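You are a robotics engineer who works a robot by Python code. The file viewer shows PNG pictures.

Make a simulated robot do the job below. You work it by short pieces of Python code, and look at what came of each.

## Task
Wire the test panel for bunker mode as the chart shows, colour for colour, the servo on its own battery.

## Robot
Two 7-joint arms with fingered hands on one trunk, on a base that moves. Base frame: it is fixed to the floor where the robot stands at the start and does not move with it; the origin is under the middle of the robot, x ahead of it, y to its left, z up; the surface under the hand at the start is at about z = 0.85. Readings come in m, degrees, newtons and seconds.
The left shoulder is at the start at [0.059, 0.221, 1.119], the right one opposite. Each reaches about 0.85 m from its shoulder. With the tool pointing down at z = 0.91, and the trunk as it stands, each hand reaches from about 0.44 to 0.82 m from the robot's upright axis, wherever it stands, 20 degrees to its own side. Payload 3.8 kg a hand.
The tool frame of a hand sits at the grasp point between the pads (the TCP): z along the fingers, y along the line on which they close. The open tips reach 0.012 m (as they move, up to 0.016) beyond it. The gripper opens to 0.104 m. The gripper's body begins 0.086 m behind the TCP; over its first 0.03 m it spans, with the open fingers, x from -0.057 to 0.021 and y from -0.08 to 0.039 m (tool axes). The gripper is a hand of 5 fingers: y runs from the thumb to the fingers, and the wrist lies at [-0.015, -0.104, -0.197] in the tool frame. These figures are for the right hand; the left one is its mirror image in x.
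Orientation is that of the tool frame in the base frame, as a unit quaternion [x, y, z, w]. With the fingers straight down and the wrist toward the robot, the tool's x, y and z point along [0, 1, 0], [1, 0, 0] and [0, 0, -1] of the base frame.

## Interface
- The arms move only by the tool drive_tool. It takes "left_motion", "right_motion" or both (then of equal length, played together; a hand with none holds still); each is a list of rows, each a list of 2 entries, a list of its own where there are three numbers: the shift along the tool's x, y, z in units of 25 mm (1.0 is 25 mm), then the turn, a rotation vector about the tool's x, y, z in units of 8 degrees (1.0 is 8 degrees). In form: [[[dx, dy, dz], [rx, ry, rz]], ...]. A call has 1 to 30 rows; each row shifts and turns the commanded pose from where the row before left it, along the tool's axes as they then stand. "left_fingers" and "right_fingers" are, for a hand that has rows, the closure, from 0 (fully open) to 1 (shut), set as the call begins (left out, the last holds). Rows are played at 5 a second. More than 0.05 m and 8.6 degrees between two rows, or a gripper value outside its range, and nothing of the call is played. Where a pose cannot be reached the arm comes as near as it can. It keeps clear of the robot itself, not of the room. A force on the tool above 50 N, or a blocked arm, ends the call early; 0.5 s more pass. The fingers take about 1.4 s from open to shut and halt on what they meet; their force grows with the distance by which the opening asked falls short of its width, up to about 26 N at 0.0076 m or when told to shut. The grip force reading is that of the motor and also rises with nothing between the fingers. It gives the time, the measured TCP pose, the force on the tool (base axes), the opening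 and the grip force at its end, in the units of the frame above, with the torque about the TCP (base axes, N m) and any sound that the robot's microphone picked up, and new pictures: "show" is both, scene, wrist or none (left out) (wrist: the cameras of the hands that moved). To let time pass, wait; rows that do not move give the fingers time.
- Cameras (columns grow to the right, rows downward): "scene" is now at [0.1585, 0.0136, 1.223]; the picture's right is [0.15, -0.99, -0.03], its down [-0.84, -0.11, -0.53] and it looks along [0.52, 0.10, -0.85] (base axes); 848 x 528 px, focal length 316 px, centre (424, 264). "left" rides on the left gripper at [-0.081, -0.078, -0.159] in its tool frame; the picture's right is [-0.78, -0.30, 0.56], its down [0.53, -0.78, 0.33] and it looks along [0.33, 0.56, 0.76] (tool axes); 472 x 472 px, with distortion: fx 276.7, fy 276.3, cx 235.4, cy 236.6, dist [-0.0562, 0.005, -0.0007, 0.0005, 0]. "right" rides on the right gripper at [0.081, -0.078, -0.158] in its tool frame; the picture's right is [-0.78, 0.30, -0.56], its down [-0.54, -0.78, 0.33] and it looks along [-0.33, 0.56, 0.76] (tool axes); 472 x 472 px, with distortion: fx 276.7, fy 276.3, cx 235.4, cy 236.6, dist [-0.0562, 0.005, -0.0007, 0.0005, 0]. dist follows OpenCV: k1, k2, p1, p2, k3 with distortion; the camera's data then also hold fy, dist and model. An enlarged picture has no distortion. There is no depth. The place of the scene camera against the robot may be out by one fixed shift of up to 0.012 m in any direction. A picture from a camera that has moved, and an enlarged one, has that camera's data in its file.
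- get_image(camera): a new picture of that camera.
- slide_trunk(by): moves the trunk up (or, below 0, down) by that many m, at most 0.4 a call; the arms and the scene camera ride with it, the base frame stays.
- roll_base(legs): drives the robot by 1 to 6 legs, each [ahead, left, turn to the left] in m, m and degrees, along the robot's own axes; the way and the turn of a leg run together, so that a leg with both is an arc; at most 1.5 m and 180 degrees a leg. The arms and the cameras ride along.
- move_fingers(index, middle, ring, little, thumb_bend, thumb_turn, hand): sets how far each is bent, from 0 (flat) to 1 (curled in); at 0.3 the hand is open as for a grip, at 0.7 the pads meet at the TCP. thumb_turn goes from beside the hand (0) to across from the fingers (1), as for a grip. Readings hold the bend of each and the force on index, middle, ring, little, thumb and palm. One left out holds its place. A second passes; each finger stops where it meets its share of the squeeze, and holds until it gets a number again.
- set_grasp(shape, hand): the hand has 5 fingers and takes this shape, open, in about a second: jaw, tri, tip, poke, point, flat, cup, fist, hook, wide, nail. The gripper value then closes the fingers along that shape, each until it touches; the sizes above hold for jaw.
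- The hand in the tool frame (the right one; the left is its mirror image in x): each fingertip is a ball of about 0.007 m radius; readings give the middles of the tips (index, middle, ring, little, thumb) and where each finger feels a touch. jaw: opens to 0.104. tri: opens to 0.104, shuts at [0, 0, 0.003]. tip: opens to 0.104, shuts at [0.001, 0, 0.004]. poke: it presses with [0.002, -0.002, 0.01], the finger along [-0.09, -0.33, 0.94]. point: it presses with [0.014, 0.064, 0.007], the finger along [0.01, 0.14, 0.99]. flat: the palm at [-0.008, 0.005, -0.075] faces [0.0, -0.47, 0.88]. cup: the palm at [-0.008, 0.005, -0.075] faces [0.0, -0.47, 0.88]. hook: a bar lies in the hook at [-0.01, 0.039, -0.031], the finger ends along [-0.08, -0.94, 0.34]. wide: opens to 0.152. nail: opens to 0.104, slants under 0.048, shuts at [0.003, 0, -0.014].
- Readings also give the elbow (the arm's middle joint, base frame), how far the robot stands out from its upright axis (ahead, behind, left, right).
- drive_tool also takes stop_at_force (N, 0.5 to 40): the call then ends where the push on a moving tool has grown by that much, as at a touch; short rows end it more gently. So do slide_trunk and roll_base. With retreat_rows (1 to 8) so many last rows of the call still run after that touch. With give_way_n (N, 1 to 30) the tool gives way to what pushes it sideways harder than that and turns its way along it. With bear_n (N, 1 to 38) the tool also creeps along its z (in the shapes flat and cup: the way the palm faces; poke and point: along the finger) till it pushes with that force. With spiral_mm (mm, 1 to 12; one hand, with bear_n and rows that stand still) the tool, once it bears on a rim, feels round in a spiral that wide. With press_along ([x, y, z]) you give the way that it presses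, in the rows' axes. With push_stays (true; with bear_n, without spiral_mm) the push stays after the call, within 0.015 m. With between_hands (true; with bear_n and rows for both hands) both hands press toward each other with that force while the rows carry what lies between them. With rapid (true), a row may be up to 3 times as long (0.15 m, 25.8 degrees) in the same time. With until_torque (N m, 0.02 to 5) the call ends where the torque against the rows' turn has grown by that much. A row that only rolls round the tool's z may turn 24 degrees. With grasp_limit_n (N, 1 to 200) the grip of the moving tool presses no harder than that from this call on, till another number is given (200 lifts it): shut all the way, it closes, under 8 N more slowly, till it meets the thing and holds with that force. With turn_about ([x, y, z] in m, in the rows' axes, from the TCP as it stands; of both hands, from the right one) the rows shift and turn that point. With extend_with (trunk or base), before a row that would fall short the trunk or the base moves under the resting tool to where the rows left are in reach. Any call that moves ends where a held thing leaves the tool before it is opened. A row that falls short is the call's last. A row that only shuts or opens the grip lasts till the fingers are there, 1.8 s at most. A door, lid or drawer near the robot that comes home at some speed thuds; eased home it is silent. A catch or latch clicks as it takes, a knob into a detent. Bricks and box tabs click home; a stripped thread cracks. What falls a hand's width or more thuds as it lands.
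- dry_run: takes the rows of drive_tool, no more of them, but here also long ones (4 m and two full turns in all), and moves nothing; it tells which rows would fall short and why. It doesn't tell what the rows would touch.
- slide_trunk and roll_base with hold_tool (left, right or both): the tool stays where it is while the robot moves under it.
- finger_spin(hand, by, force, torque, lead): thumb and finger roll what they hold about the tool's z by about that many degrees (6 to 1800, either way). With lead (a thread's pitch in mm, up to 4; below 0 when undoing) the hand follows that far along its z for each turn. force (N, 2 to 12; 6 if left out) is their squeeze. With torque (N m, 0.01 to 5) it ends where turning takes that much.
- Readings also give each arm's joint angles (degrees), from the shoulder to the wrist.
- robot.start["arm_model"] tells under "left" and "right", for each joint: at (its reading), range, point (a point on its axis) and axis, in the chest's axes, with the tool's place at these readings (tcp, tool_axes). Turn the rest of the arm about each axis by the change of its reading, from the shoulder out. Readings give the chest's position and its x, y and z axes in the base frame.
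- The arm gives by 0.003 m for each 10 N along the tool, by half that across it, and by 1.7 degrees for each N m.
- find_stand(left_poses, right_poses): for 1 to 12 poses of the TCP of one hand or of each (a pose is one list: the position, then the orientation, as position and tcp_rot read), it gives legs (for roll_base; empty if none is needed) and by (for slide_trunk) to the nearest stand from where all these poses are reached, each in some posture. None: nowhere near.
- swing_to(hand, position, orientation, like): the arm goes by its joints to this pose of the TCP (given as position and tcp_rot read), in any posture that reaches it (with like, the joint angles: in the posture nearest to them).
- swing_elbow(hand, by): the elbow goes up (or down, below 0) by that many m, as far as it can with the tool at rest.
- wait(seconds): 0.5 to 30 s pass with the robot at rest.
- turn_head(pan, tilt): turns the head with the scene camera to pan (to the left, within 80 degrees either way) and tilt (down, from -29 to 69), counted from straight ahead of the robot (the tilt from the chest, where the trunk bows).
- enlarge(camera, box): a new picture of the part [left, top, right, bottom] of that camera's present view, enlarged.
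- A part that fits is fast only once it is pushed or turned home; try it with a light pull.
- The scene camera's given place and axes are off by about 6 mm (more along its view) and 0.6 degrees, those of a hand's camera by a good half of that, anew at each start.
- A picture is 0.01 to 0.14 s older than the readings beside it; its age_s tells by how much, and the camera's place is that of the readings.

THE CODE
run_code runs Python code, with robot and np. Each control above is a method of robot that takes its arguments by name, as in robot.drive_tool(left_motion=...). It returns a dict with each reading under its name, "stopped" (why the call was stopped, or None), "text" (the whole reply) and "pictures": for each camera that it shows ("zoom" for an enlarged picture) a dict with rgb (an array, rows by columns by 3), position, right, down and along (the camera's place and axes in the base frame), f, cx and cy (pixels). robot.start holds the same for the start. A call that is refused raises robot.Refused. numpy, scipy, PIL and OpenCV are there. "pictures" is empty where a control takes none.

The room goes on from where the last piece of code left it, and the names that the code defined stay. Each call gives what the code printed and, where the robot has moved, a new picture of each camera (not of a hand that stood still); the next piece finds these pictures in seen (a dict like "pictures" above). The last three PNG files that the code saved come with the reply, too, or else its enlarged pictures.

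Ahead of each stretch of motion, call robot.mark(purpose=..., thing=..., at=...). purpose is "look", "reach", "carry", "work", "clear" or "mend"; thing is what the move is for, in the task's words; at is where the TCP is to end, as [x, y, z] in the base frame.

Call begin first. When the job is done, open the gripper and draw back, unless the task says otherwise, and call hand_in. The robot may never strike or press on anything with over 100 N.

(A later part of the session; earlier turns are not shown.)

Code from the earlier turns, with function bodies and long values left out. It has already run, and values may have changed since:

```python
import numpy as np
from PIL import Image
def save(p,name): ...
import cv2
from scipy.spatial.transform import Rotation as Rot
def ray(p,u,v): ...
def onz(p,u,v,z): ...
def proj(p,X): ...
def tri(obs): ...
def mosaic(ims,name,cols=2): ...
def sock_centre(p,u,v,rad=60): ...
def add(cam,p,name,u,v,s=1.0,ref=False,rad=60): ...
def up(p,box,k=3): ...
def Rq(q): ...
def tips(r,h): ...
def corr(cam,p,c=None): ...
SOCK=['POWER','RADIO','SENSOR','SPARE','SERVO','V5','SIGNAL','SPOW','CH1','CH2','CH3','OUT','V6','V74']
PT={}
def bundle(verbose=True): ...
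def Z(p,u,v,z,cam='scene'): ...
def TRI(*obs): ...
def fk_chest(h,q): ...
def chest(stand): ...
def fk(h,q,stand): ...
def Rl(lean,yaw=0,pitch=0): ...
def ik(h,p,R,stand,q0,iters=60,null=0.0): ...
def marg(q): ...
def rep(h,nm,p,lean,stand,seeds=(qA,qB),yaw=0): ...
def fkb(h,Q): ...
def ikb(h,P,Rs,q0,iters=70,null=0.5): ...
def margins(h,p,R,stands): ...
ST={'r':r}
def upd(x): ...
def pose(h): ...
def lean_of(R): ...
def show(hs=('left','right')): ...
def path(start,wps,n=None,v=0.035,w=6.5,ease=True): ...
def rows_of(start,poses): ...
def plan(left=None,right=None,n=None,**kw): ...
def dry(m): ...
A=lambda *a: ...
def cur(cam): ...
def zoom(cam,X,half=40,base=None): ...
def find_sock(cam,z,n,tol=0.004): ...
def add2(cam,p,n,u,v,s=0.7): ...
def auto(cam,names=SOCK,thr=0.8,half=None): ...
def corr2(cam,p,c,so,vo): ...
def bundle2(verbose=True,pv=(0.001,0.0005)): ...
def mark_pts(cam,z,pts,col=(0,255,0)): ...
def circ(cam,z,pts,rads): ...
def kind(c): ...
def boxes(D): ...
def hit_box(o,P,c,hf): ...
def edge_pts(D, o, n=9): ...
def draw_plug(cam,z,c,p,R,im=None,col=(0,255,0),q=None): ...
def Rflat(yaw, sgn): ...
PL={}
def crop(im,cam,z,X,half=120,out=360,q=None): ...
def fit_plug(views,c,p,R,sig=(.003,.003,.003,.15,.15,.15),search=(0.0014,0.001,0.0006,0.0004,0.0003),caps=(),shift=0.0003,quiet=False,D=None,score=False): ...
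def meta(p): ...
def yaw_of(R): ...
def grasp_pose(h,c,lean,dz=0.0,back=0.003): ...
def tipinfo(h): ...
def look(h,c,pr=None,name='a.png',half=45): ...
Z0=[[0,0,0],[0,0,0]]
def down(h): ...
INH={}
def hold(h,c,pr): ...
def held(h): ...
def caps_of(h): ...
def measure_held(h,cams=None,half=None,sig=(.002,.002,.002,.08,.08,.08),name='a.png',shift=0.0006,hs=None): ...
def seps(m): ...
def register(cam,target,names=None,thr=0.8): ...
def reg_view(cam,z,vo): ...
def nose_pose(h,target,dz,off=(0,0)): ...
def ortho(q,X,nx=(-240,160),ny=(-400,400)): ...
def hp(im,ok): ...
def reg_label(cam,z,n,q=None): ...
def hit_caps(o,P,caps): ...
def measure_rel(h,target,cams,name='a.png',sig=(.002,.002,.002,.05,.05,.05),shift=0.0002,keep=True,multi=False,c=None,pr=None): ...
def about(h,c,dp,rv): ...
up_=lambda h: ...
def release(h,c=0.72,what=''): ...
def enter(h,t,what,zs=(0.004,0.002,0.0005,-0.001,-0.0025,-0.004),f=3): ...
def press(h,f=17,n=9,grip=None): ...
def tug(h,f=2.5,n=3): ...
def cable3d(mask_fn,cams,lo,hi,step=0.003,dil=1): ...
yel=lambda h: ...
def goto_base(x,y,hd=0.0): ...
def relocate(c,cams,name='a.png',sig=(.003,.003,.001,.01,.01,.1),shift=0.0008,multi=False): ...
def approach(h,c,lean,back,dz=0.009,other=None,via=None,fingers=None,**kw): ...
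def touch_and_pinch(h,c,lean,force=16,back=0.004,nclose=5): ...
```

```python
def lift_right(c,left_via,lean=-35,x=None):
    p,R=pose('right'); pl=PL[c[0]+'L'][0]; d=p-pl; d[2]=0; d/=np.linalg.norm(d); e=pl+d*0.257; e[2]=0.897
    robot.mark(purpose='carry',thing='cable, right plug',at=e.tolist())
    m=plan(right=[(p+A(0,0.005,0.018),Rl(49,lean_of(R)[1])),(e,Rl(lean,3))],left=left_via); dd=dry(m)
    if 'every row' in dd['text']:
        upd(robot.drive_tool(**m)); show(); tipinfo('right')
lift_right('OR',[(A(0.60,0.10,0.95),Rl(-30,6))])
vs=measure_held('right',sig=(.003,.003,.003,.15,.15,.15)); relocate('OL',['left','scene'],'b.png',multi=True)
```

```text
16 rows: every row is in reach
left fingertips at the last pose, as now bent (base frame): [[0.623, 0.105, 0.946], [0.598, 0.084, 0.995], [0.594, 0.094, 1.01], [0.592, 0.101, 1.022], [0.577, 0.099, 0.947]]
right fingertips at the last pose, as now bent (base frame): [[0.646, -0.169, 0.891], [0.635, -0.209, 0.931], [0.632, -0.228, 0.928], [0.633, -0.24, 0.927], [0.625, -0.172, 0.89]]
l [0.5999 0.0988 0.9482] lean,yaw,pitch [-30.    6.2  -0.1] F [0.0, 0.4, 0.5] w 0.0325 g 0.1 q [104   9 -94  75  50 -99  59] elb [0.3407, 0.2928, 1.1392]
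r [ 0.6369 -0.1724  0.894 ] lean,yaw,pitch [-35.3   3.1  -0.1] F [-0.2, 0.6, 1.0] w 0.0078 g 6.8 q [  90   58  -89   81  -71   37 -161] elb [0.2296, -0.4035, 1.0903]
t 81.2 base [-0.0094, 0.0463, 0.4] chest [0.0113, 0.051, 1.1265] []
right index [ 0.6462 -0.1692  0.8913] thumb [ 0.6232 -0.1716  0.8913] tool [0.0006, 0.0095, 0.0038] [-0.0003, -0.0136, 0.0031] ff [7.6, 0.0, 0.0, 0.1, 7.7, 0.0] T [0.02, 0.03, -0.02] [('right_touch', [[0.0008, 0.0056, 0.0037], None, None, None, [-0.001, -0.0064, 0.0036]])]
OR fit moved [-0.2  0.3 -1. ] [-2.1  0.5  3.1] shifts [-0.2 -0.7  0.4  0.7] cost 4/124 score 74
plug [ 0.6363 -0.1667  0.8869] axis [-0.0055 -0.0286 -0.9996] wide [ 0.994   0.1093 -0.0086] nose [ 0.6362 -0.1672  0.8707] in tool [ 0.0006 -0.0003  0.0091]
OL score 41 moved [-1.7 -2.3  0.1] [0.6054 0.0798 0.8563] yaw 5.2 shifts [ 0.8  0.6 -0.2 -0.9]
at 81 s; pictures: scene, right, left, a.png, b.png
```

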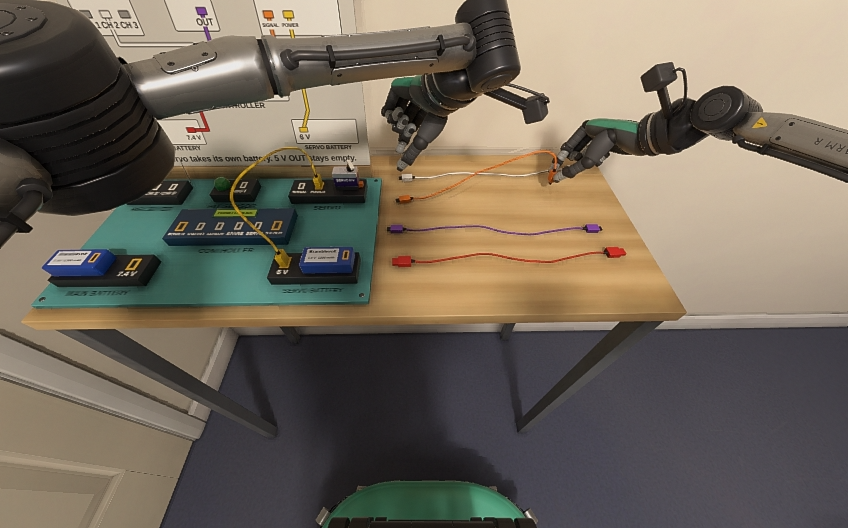

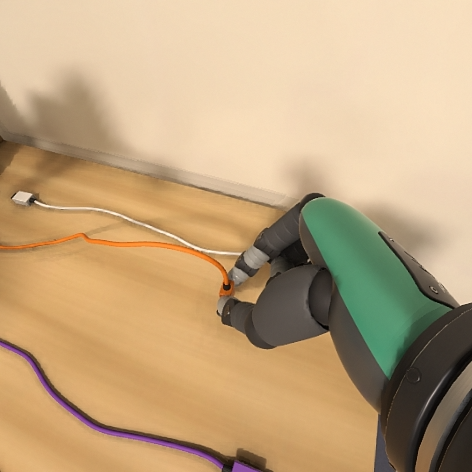

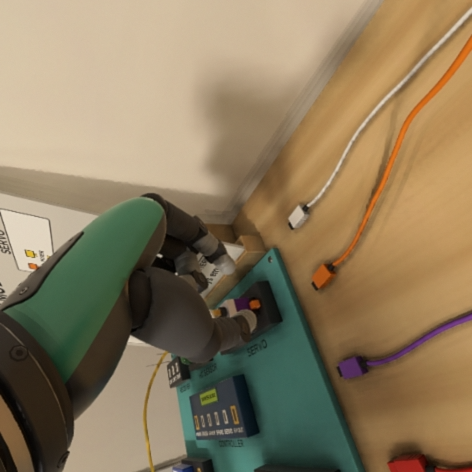

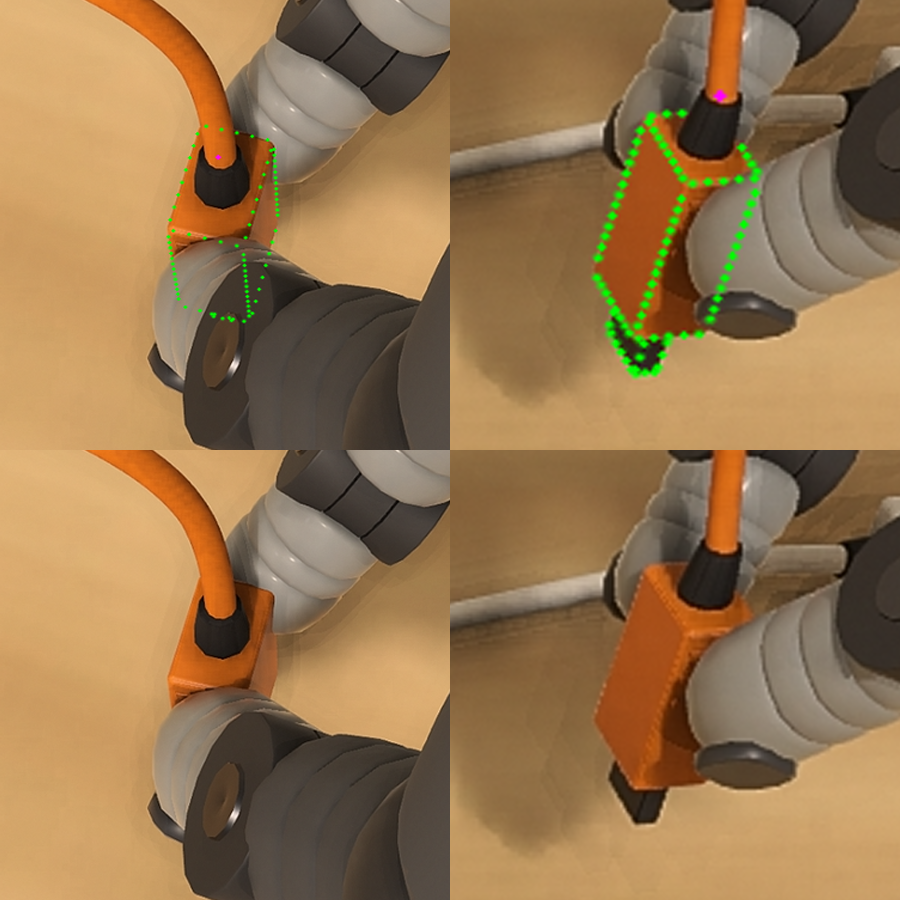

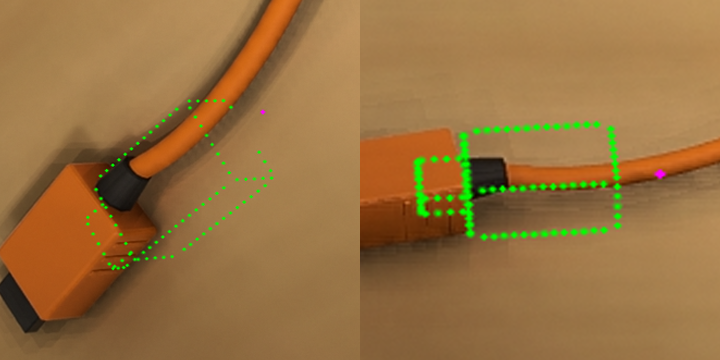

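```python
def refind(c,uv,cams,name='b.png'):
    p=onz(corr('scene',cur('scene')),*uv,0.856); vs=[(cam,zoom(cam,p,44 if cam=='scene' else 40)) for cam in cams]; best=None; sg=1 if c[1]=='L' else -1; y0=yaw_of(PL[c][1])
    for dx in(-.002,.002):
      for dy in(-.002,.002):
        for yw in (y0-8,y0,y0+8,y0+16):
            f=fit_plug(vs,c,p+A(dx,dy,0),Rflat(yw,sg),sig=(.004,.004,.001,.05,.05,.2),shift=.0008,search=(.0025,.0016,.001,.0006,.0003),quiet=True,score=True)
            if best is None or f[2]>best[2]: best=f; sh=ST['shifts']
    p,R,s=best; print(c,'score %.0f'%s,p,'yaw %.1f'%yaw_of(R),'axis z %.3f wide z %.3f'%(R[2,0],R[2,1]),'shifts',np.round(sh*1000,1)); PL[c]=(p,Rflat(yaw_of(R),sg)); ims=[]
    for k,(cam,z) in enumerate(vs):
        q=corr(cam,z); sc=q['f']/((p-q['position'])@q['along']); q['cx']+=sh[2*k]*sc; q['cy']+=sh[2*k+1]*sc
        ims.append(crop(draw_plug(cam,z,c,p,R,q=q),cam,z,p,sc*0.028,400,q))
    mosaic(ims,name,len(ims))
refind('OL',(403.5,200),['left','scene'])
```

```text
OL score 134 [0.6048 0.0997 0.8565] yaw 13.1 axis z -0.010 wide z -0.012 shifts [-0.3 -0.7 -0.6  0.3]
at 81 s; pictures: b.png
```

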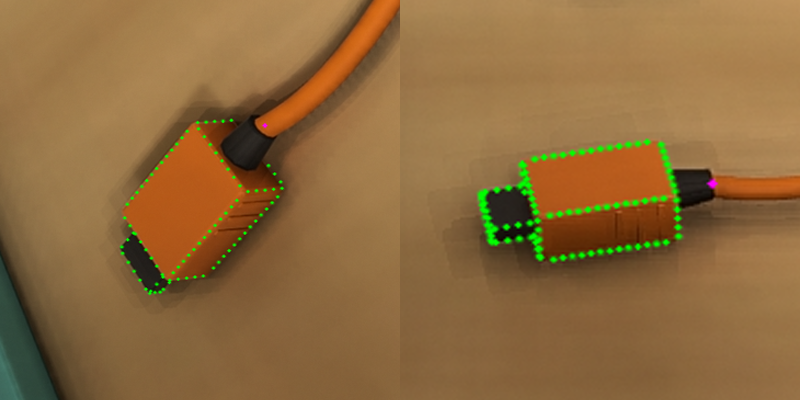

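```python
robot.mark(purpose='reach',thing='orange cable, left plug',at=grasp_pose('left','OL',-52,0,0.004)[0].tolist())
approach('left','OL',-52,0.004,via=[grasp_pose('left','OL',-49,0.035,0.004)],fingers=0.72)
```

```text
l [0.6075 0.095  0.8683] lean,yaw,pitch [-51.9  12.8   0.2] F [-0.6, 0.1, -0.9] w 0.0325 g 0.0 q [  88  -16  -96   36   29 -103   45] elb [0.3157, 0.1645, 1.067]
t 83.1 base [-0.0094, 0.0462, 0.4] chest [0.0109, 0.0508, 1.1289] []
err [ 0.0004  0.0016 -0.0005]
at 83 s; pictures: scene, left, a.png
```

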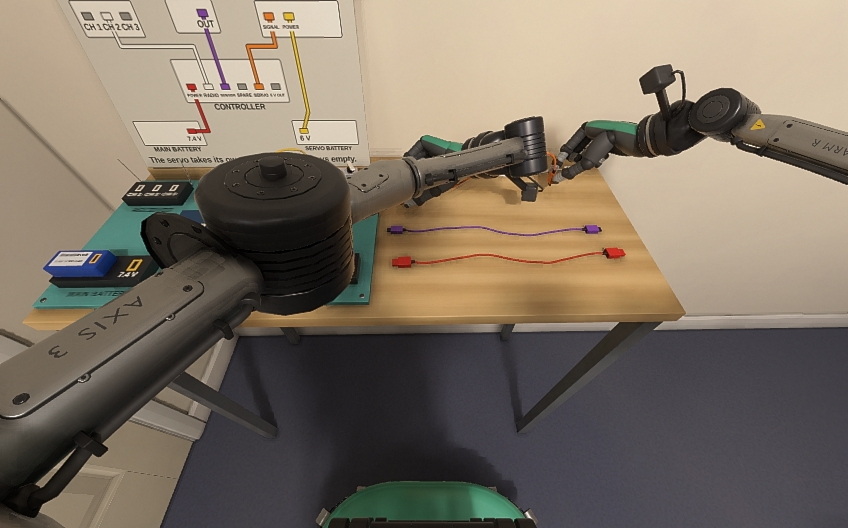

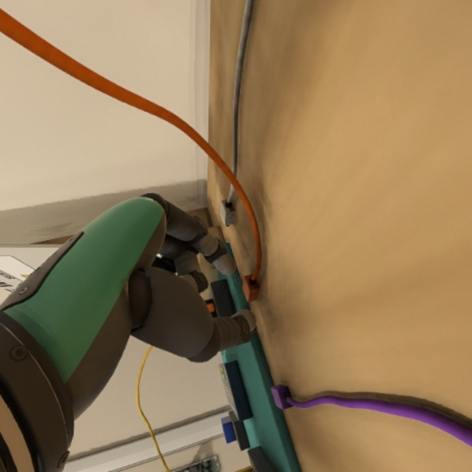

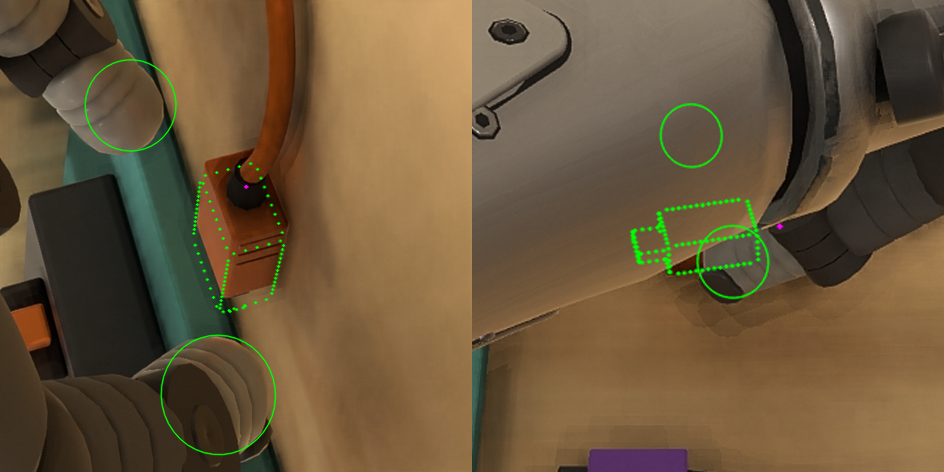

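```python
PL['OL']=(PL['OL'][0]+A(0.001,0,0),PL['OL'][1])
if touch_and_pinch('left','OL',-52,14,0.005): z=look('left','OL',held('left'))
```

```text
STOPPED: stopped in row 5 (left hand): the force on the tool changed by as much as was asked; the commanded pose now lies on the row's line, as far along as the tool got
err [ 0.0013 -0.0013 -0.0004]
left index [0.622  0.0944 0.8574] thumb [0.5991 0.0882 0.8583] tool [-0.0014, 0.0128, 0.0015] [-0.0011, -0.0109, 0.0004] ff [5.2, 0.1, 0.0, 0.1, 3.3, 0.0] T [0.06, -0.05, 0.01] [('left_touch', [[-0.0026, 0.0098, 0.0046], None, None, None, [-0.0013, -0.0046, 0.0012]])]
l [0.6092 0.0923 0.8608] lean,yaw,pitch [-52.1  13.2  -0. ] F [1.1, -0.4, 5.2] w 0.0165 g 14.1 q [  87  -19  -96   30   29 -100   45] elb [0.3111, 0.1512, 1.0625]
t 86.2 base [-0.0094, 0.0463, 0.4] chest [0.0109, 0.05, 1.1282] []
left index [0.6214 0.0963 0.8579] thumb [0.5991 0.0906 0.86  ] tool [-0.0016, 0.0128, 0.0027] [-0.0002, -0.0102, 0.001] ff [14.5, 0.0, 0.0, 0.0, 9.9, 0.0] T [0.02, -0.04, -0.02] [('left_touch', [[-0.0024, 0.0084, 0.0046], None, None, None, [-0.0005, -0.0047, 0.0023]])]
at 86 s; pictures: scene, left, a.png
```

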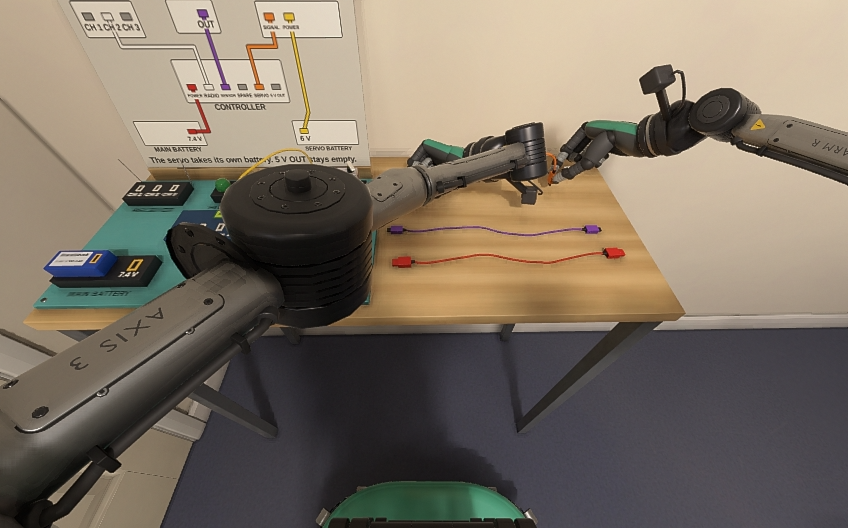

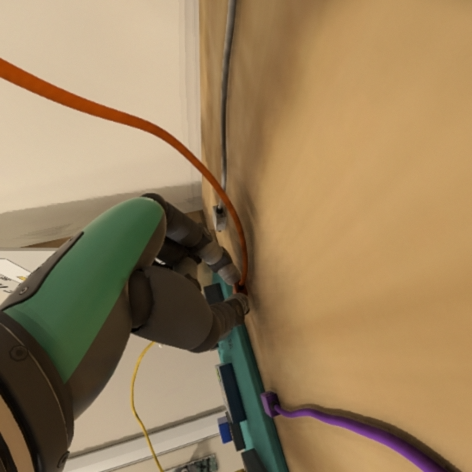

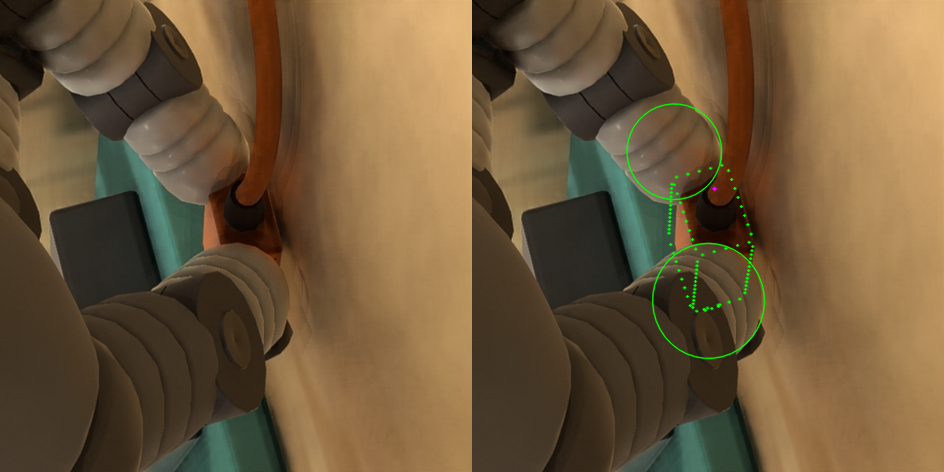

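```python
print(ST['r']['text'][:900])
z=zoom('left',held('left')[0],40); im=np.clip((z['rgb']/255.)**0.55*255,0,255).astype(np.uint8)
Image.fromarray(cv2.resize(im[90:390,90:390],None,fx=3,fy=3,interpolation=cv2.INTER_CUBIC)).save('a.png')
s=zoom('scene',held('left')[0],44); save(s,'b.png')
```

```text
clock: 86.2
left_position: [0.6092, 0.0923, 0.8608]
left_tcp_rot: [0.558, 0.704, 0.273, -0.344]
left_ft_force: [1.1, -0.4, 5.2]
left_mean force: [0.87, -0.14, 3.55]
left_ft_torque: [0.02, -0.04, -0.02]
left_gripper_width: 0.0165
left_finger_force: 14.1
left_shape: tip
left_bend: [0.67, 1.0, 1.0, 1.0, 0.65, 1.0]
left_finger forces: [14.5, 0.0, 0.0, 0.0, 9.9, 0.0]
left_fingertips: [[-0.0016, 0.0128, 0.0027], [0.0091, -0.0031, -0.0586], [0.0251, -0.0048, -0.0658], [0.0363, -0.0059, -0.0694], [-0.0002, -0.0102, 0.001]]
left_touch: [[-0.0024, 0.0084, 0.0046], -, -, -, [-0.0005, -0.0047, 0.0023]]
left_joint angles: [87.1, -18.9, -96.2, 29.8, 28.8, -100.5, 44.6]
left_elbow: [0.3111, 0.1512, 1.0625]
right_position: [0.6365, -0.1728, 0.8938]
right_tcp_rot: [0.656, 0.691, 0.207, -0.22]
right_ft_force: [0.2, 0.2, -0.3]
right_mean force: [0.17, -0.15, -0.16]
right_ft_torque: [0.04, -0.03, 0.01]
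righ
at 86 s; pictures: a.png, b.png
```

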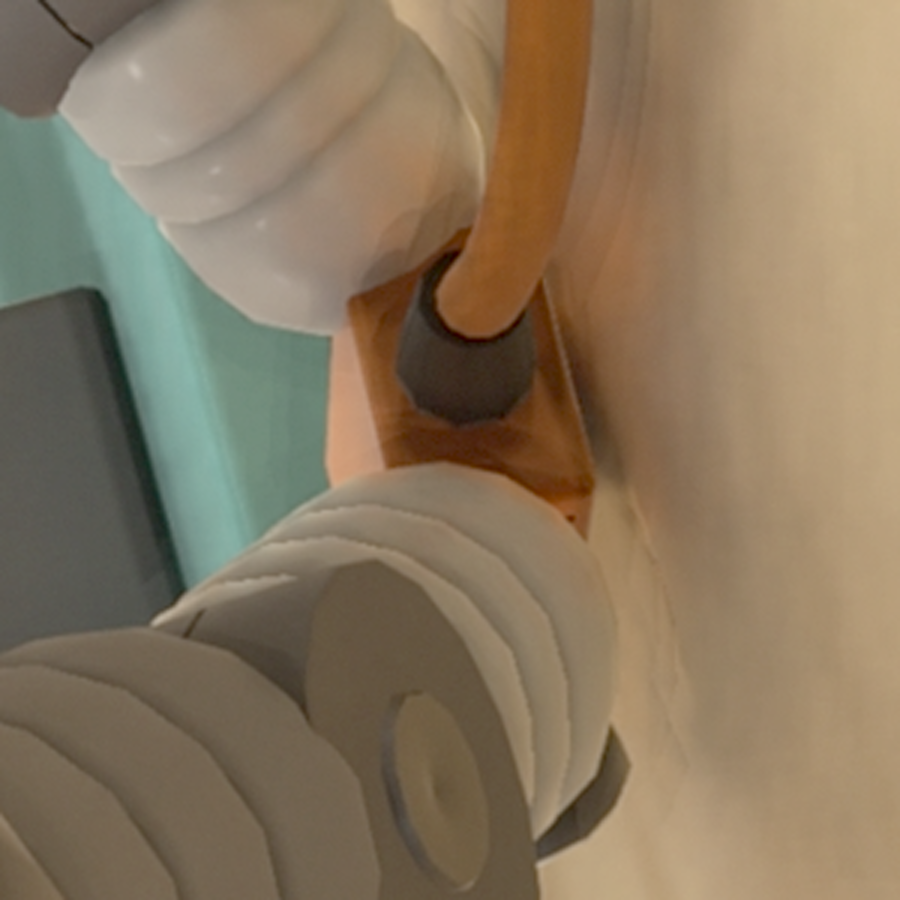

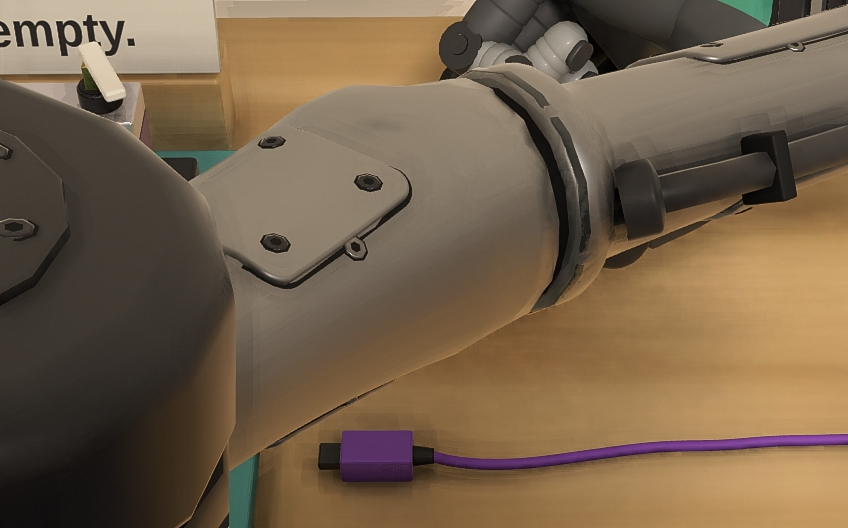

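```python
p,R=pose('left'); a=PL['OL'][1][:,0]
robot.mark(purpose='mend',thing='orange cable, left plug',at=(p+a*0.003).tolist())
rows=rows_of((p,R),[(p+A(0,0,0.001),R),(p+A(0,0,0.002),R),(p+A(0,0,0.002),R),(p+A(0,0,0.002)+a*0.0015,R),(p+A(0,0,0.002)+a*0.0025,R)])
upd(robot.drive_tool(left_motion=rows,left_fingers=0.76)); show(['left']); tipinfo('left'); INH.pop('left',None)
z=look('left','OL')
pr=fit_plug([('left',z)],'OL',*PL['OL'],sig=(.003,.003,.003,.03,.03,.1),caps=caps_of('left'),search=(.0025,.0016,.001,.0006,.0003),shift=1e-5)
t=tips(ST['r'],'left'); print('pinch in plug frame',pr[1].T@((t[0]+t[4])/2-pr[0]),yaw_of(pr[1])); mosaic([draw_plug('left',z,'OL',*pr)],'b.png',1)
```

```text
l [0.6077 0.0944 0.8614] lean,yaw,pitch [-51.9  13.3   0.1] F [-0.5, 0.3, 0.2] w 0.024 g 0.1 q [  87  -17  -96   33   29 -102   45] elb [0.3144, 0.1607, 1.0601]
t 88.5 base [-0.0094, 0.0462, 0.4] chest [0.0114, 0.05, 1.1282] []
left index [0.6258 0.1013 0.8593] thumb [0.5876 0.0921 0.8599] tool [-0.0001, 0.0192, 0.0033] [0.0003, -0.0201, 0.0028] ff [0.0, 0.0, 0.1, 0.0, 0.0, 0.1] T [0.01, -0.01, -0.02] []
OL fit moved [ 0.7 -0.6 -1.2] [-0.3  0.5 -0.5] shifts [ 0. -0.] cost 1/91 score 49
pinch in plug frame [-0.0024  0.0004  0.0043] 12.575603567945576
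at 89 s; pictures: scene, left, a.png, b.png
```

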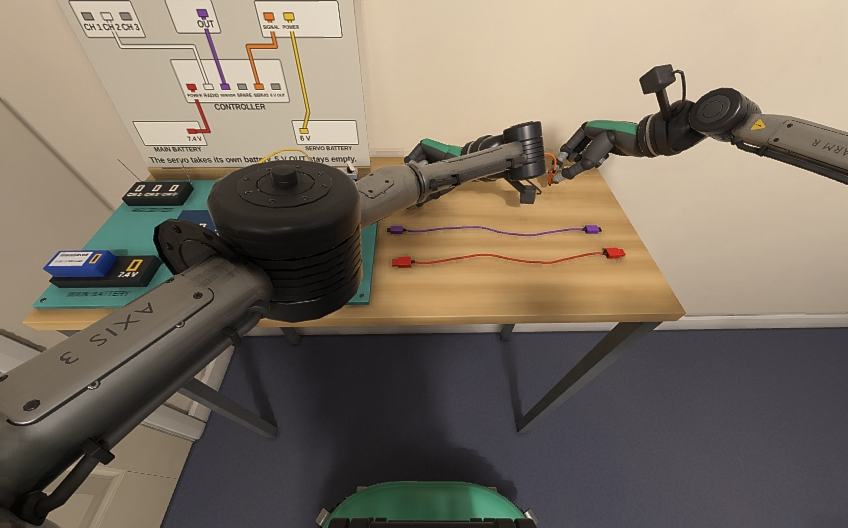

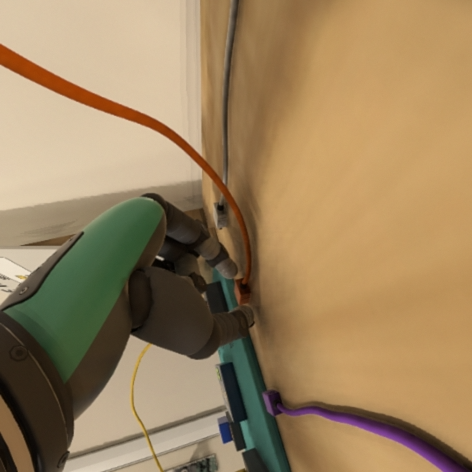

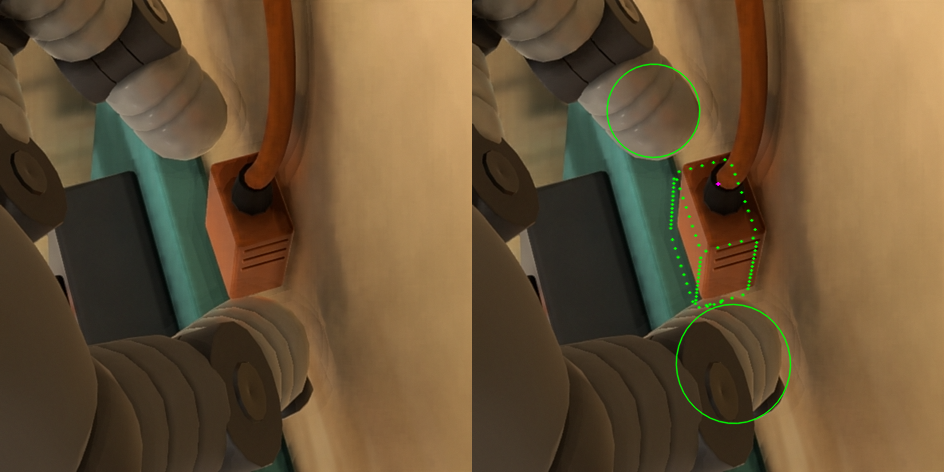

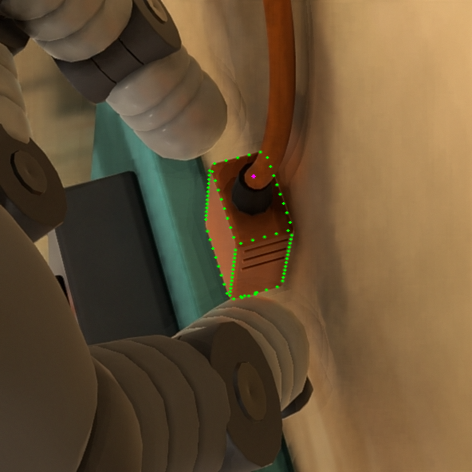

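```python
p,R=pose('left'); rows=rows_of((p,R),[(p+A(0,-0.0005,-0.001),R)])+[Z0]*4
upd(robot.drive_tool(left_motion=rows,left_fingers=1.0,grasp_limit_n=14,bear_n=1.5,press_along=down('left'))); show(['left']); tipinfo('left')
hold('left','OL',pr); z=look('left','OL',held('left'))
pr=fit_plug([('left',z)],'OL',*pr,sig=(.002,.002,.002,.05,.05,.1),caps=caps_of('left'),search=(.002,.0016,.001,.0006,.0003),shift=1e-5); hold('left','OL',pr)
t=tips(ST['r'],'left'); print('pinch in plug frame',pr[1].T@((t[0]+t[4])/2-pr[0]),yaw_of(pr[1]))
```

```text
l [0.608  0.0952 0.8608] lean,yaw,pitch [-51.9  13.3   0.1] F [0.3, -0.3, 2.9] w 0.0083 g 14.0 q [  87  -18  -96   32   29 -101   45] elb [0.3126, 0.1604, 1.0568]
t 90.0 base [-0.0094, 0.0462, 0.4] chest [0.011, 0.05, 1.1282] []
left index [0.6168 0.1001 0.8576] thumb [0.5939 0.0944 0.8611] tool [-0.0008, 0.0097, 0.0041] [0.0017, -0.0139, 0.0018] ff [12.2, 0.0, 0.0, 0.0, 12.6, 0.0] T [0.01, 0.01, -0.02] [('left_touch', [[-0.0007, 0.0048, 0.0035], None, None, None, [0.0003, -0.0084, 0.0034]])]
OL fit moved [-1.5 -0.   0. ] [ 0.3  0.3 -1.8] shifts [0. 0.] cost 2/56 score 28
pinch in plug frame [-0.0019  0.0001  0.004 ] 10.79360452162334
at 90 s; pictures: scene, left, a.png
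```

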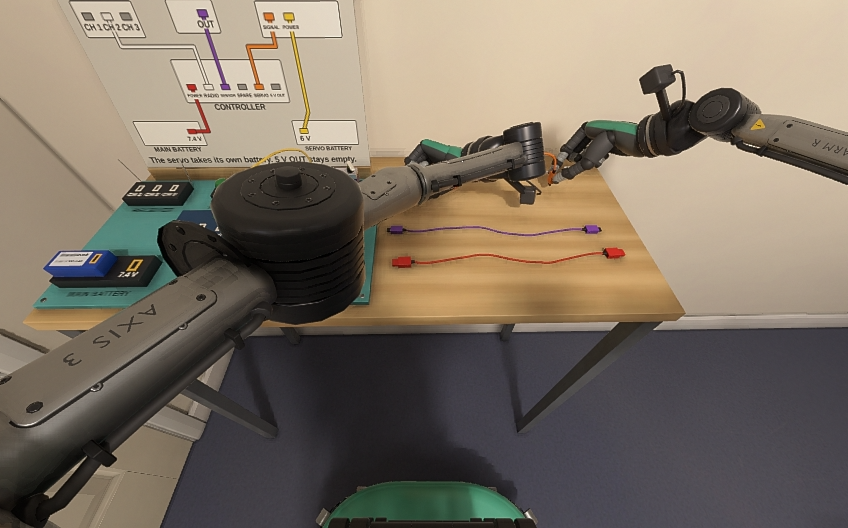

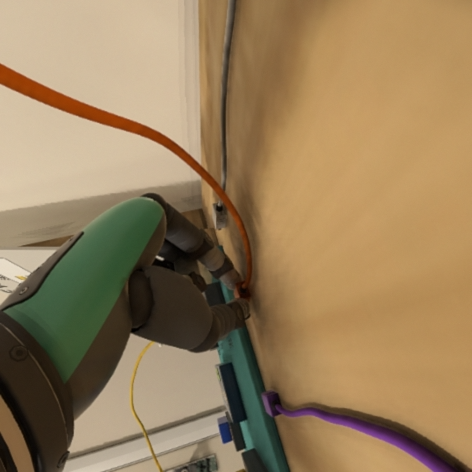

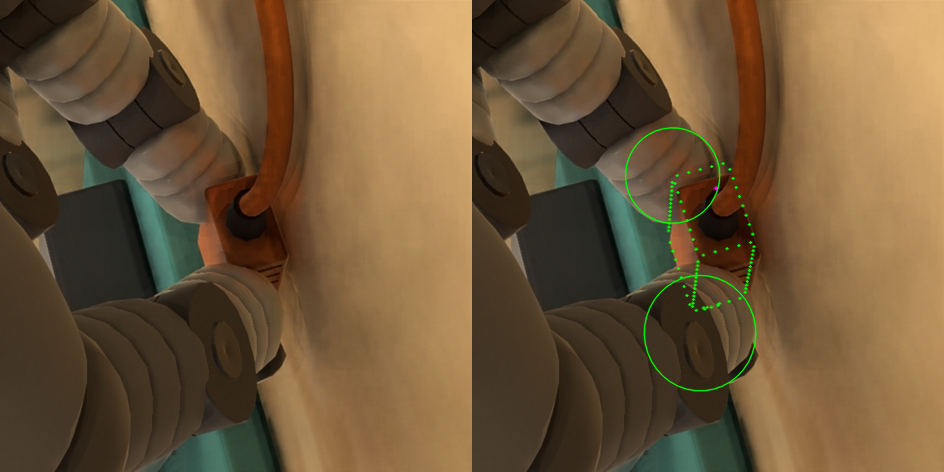

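```python
p,R=pose('left'); pr_,Rr=pose('right')
robot.mark(purpose='carry',thing='orange cable to servo SIGNAL',at=(PT['SIGNAL']+A(0,0.005,0.03)).tolist())
m=plan(left=[(p+A(0,0.002,0.022),Rl(-48,12)),(A(0.59,0.13,0.97),Rl(-5,6))],right=[(pr_+A(0,0.008,0.02),Rr),(A(0.59,-0.085,0.97),Rr)],v=0.03); d=dry(m); print(seps(m))
if 'every row' in d['text']:
    upd(robot.drive_tool(**m)); show(); tipinfo('left')
    vs=measure_held('left',['left','scene','right'],sig=(.003,.003,.003,.15,.15,.15),shift=0.001)
```

```text
10 rows: every row is in reach
left fingertips at the last pose, as now bent (base frame): [[0.599, 0.13, 0.965], [0.585, 0.132, 1.022], [0.581, 0.148, 1.032], [0.578, 0.158, 1.038], [0.577, 0.129, 0.968]]
right fingertips at the last pose, as now bent (base frame): [[0.6, -0.081, 0.968], [0.59, -0.126, 1.014], [0.589, -0.144, 1.01], [0.588, -0.156, 1.006], [0.577, -0.084, 0.968]]
[0.254 0.25  0.245 0.239 0.232 0.224 0.216 0.207 0.2   0.197]
STOPPED: stopped in row 4 (left hand): the held thing left the tool; the commanded pose is now the measured one
l [0.6093 0.0967 0.8868] lean,yaw,pitch [-46.8  11.5  -0.1] F [0.1, -0.2, -0.5] w 0.0002 g 6.6 q [  90   -8  -91   49   30 -105   48] elb [0.3333, 0.2079, 1.073]
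r [ 0.638  -0.1677  0.9089] lean,yaw,pitch [-35.4   3.1  -0.1] F [0.4, -0.2, -0.4] w 0.0077 g 7.0 q [  92   58  -88   82  -73   38 -158] elb [0.2288, -0.4014, 1.0962]
t 91.2 base [-0.0094, 0.0462, 0.4] chest [0.0121, 0.0479, 1.1285] []
left index [0.614  0.0996 0.8816] thumb [0.601  0.0983 0.885 ] tool [-0.0025, 0.0052, 0.0049] [0.0009, -0.0078, 0.0036] ff [0.0, 0.0, 0.1, 0.0, 0.0, 0.1] T [0.02, 0.01, -0.02] []
OL fit moved [-0.1 -2.7  1.2] [-14.7  -6.1  -9.1] shifts [-0.9 -0.4  0.4  0.7 -0.1  0.2] cost 6/98 score 15
plug [0.6065 0.0975 0.8821] axis [ 0.0226  0.9394 -0.3421] wide [-0.9969 -0.0048 -0.0789] nose [0.6069 0.1128 0.8766] in tool [-0.0025 -0.0026  0.0042]
at 92 s; pictures: scene, right, left, a.png
```

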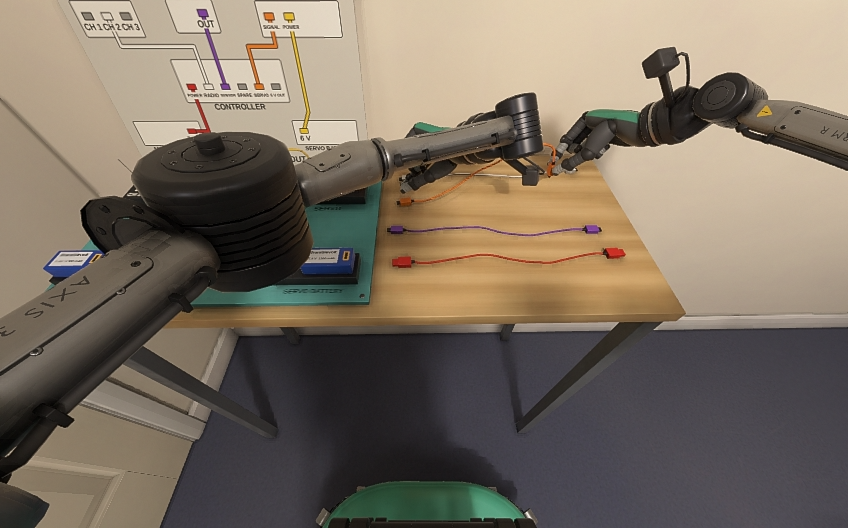

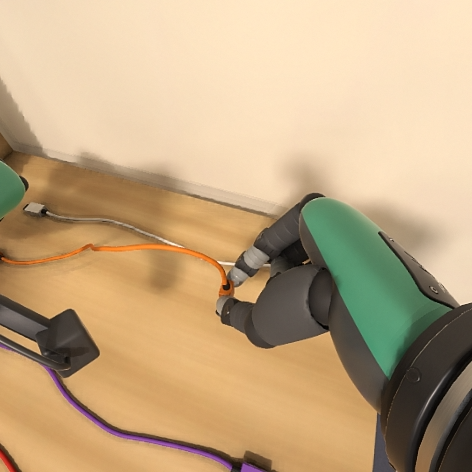

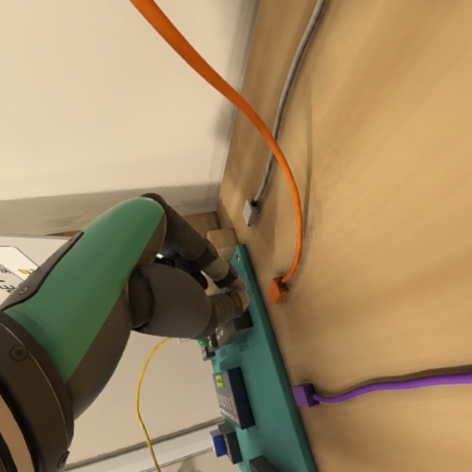

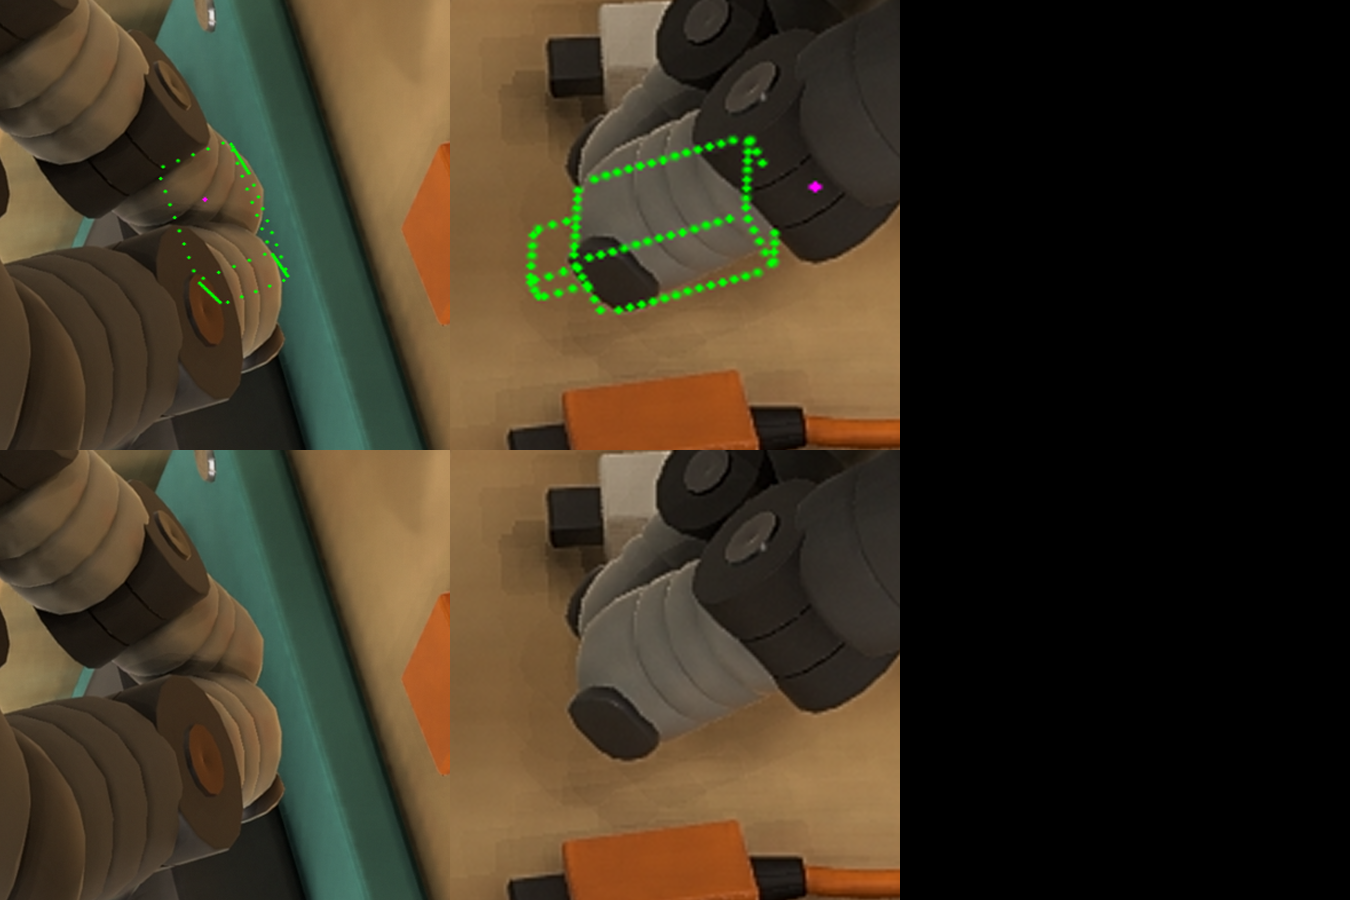

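```python
INH.pop('left',None); pr_,Rr=pose('right')
robot.mark(purpose='mend',thing='orange cable, left plug',at=[0.585,0.135,0.945])
m=plan(left=[(A(0.585,0.135,0.945),Rl(-25,8))],right=[(A(0.615,-0.125,1.02),Rr)],n=10); d=dry(m)
if 'every row' in d['text']:
    upd(robot.drive_tool(**m,left_fingers=0.68)); show(); tipinfo('right')
    s=zoom('scene',A(0.6,0.09,0.86),44); l=zoom('left',A(0.6,0.09,0.86),60); mosaic([s,l],'a.png')
```

```text
10 rows: every row is in reach
left fingertips at the last pose, as now bent (base frame): [[0.587, 0.136, 0.94], [0.582, 0.124, 0.993], [0.577, 0.134, 1.007], [0.575, 0.141, 1.018], [0.578, 0.137, 0.942]]
right fingertips at the last pose, as now bent (base frame): [[0.623, -0.12, 1.02], [0.613, -0.164, 1.066], [0.612, -0.182, 1.062], [0.612, -0.194, 1.058], [0.6, -0.122, 1.02]]
l [0.5846 0.1369 0.9446] lean,yaw,pitch [-24.8   7.9  -0.2] F [-0.5, -0.3, 0.9] w 0.0306 g 0.1 q [  91   19  -78   87   37 -105   56] elb [0.332, 0.3411, 1.0848]
r [ 0.6146 -0.1228  1.0205] lean,yaw,pitch [-35.2   2.9   0. ] F [-0.9, -0.2, 0.1] w 0.0077 g 7.3 q [ 103   59  -86   92  -80   48 -141] elb [0.225, -0.4061, 1.1316]
t 94.0 base [-0.0094, 0.0462, 0.4] chest [0.0111, 0.0518, 1.1287] []
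right index [ 0.624  -0.1196  1.0177] thumb [ 0.6009 -0.1219  1.0178] tool [0.0006, 0.0095, 0.0038] [-0.0003, -0.0136, 0.0031] ff [7.3, 0.1, 0.0, 0.0, 7.4, 0.1] T [0.0, 0.02, 0.0] [('right_touch', [[0.0011, 0.0055, 0.0046], None, None, None, [0.0, -0.0072, 0.0027]])]
at 94 s; pictures: scene, right, left, a.png
```

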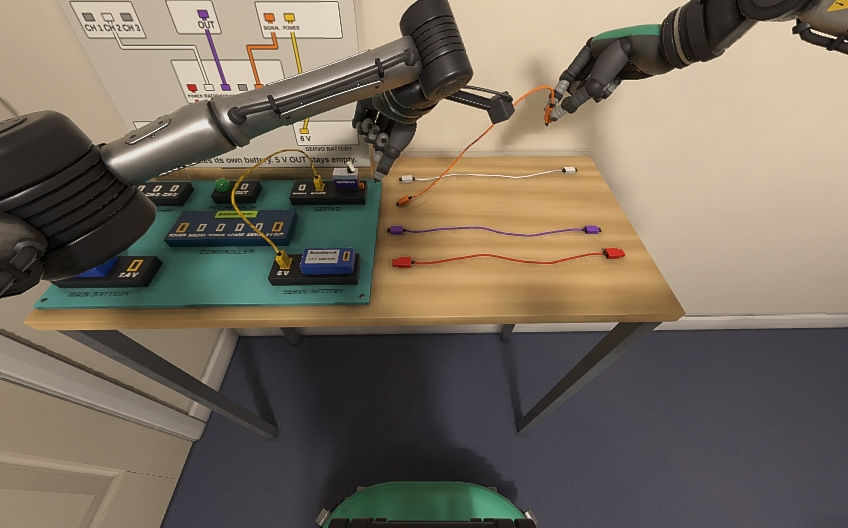

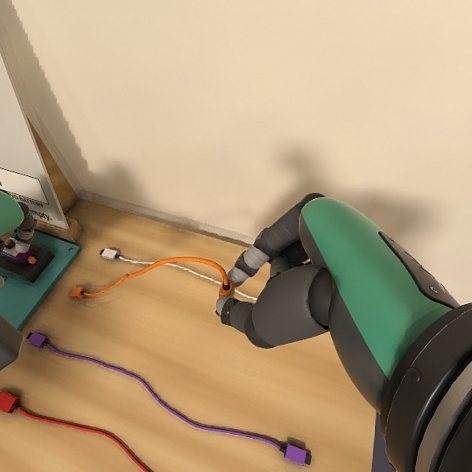

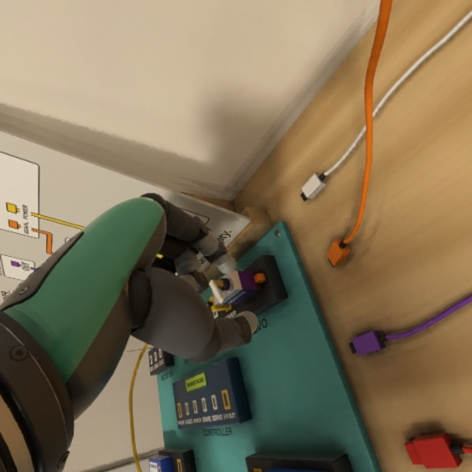

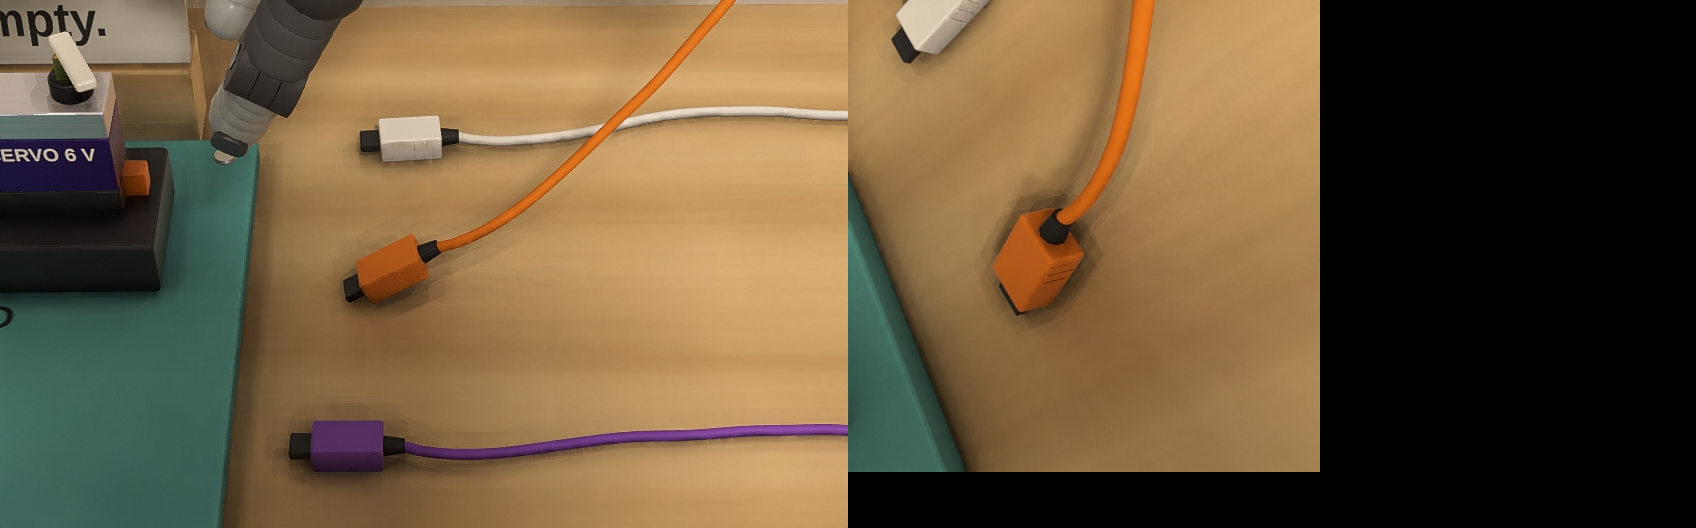

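```python
def Rplug(yaw,tilt,sg=1):
    R=Rflat(yaw,sg); return Rot.from_rotvec(R[:,1]*np.radians(tilt)).as_matrix()@R
def refind6(c,p0,cams,name='b.png',yaws=(5,15,25),tilts=(10,25,40)):
    vs=[(cam,zoom(cam,p0,44 if cam=='scene' else 40)) for cam in cams]; best=None; sg=1 if c[1]=='L' else -1
    for yw in yaws:
        for tl in tilts:
            f=fit_plug(vs,c,p0,Rplug(yw,tl,sg),sig=(.004,.004,.004,.3,.3,.3),shift=.0008,search=(.003,.0025,.0016,.001,.0006,.0003),quiet=True,score=True)
            if best is None or f[2]>best[2]: best=f; sh=ST['shifts']
    p,R,s=best; print(c,'score %.0f'%s,p,'yaw %.1f'%yaw_of(R),'tilt %.1f roll %.1f'%(-np.degrees(np.arcsin(R[2,0])),np.degrees(np.arcsin(R[2,1]))),'shifts',np.round(sh*1000,1)); PL[c]=(p,R); ims=[]
    for k,(cam,z) in enumerate(vs):
        q=corr(cam,z); sc=q['f']/((p-q['position'])@q['along']); q['cx']+=sh[2*k]*sc; q['cy']+=sh[2*k+1]*sc
        ims.append(crop(draw_plug(cam,z,c,p,R,q=q),cam,z,p,sc*0.024,400,q))
    mosaic(ims,name,len(ims))
p0,e=TRI(('scene',s,392,269),('left',l,1038-848,262)); print(p0,e)
refind6('OL',p0,['left','scene','right'])
```

```text
[0.5998 0.1012 0.8601] [0.00040490949778217047, 0.0004049094977819256]
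OL score 174 [0.6003 0.1005 0.861 ] yaw 8.8 tilt 26.9 roll 0.1 shifts [-0.6  0.4 -0.4  1.2  1.2 -1.2]
at 94 s; pictures: b.png
```

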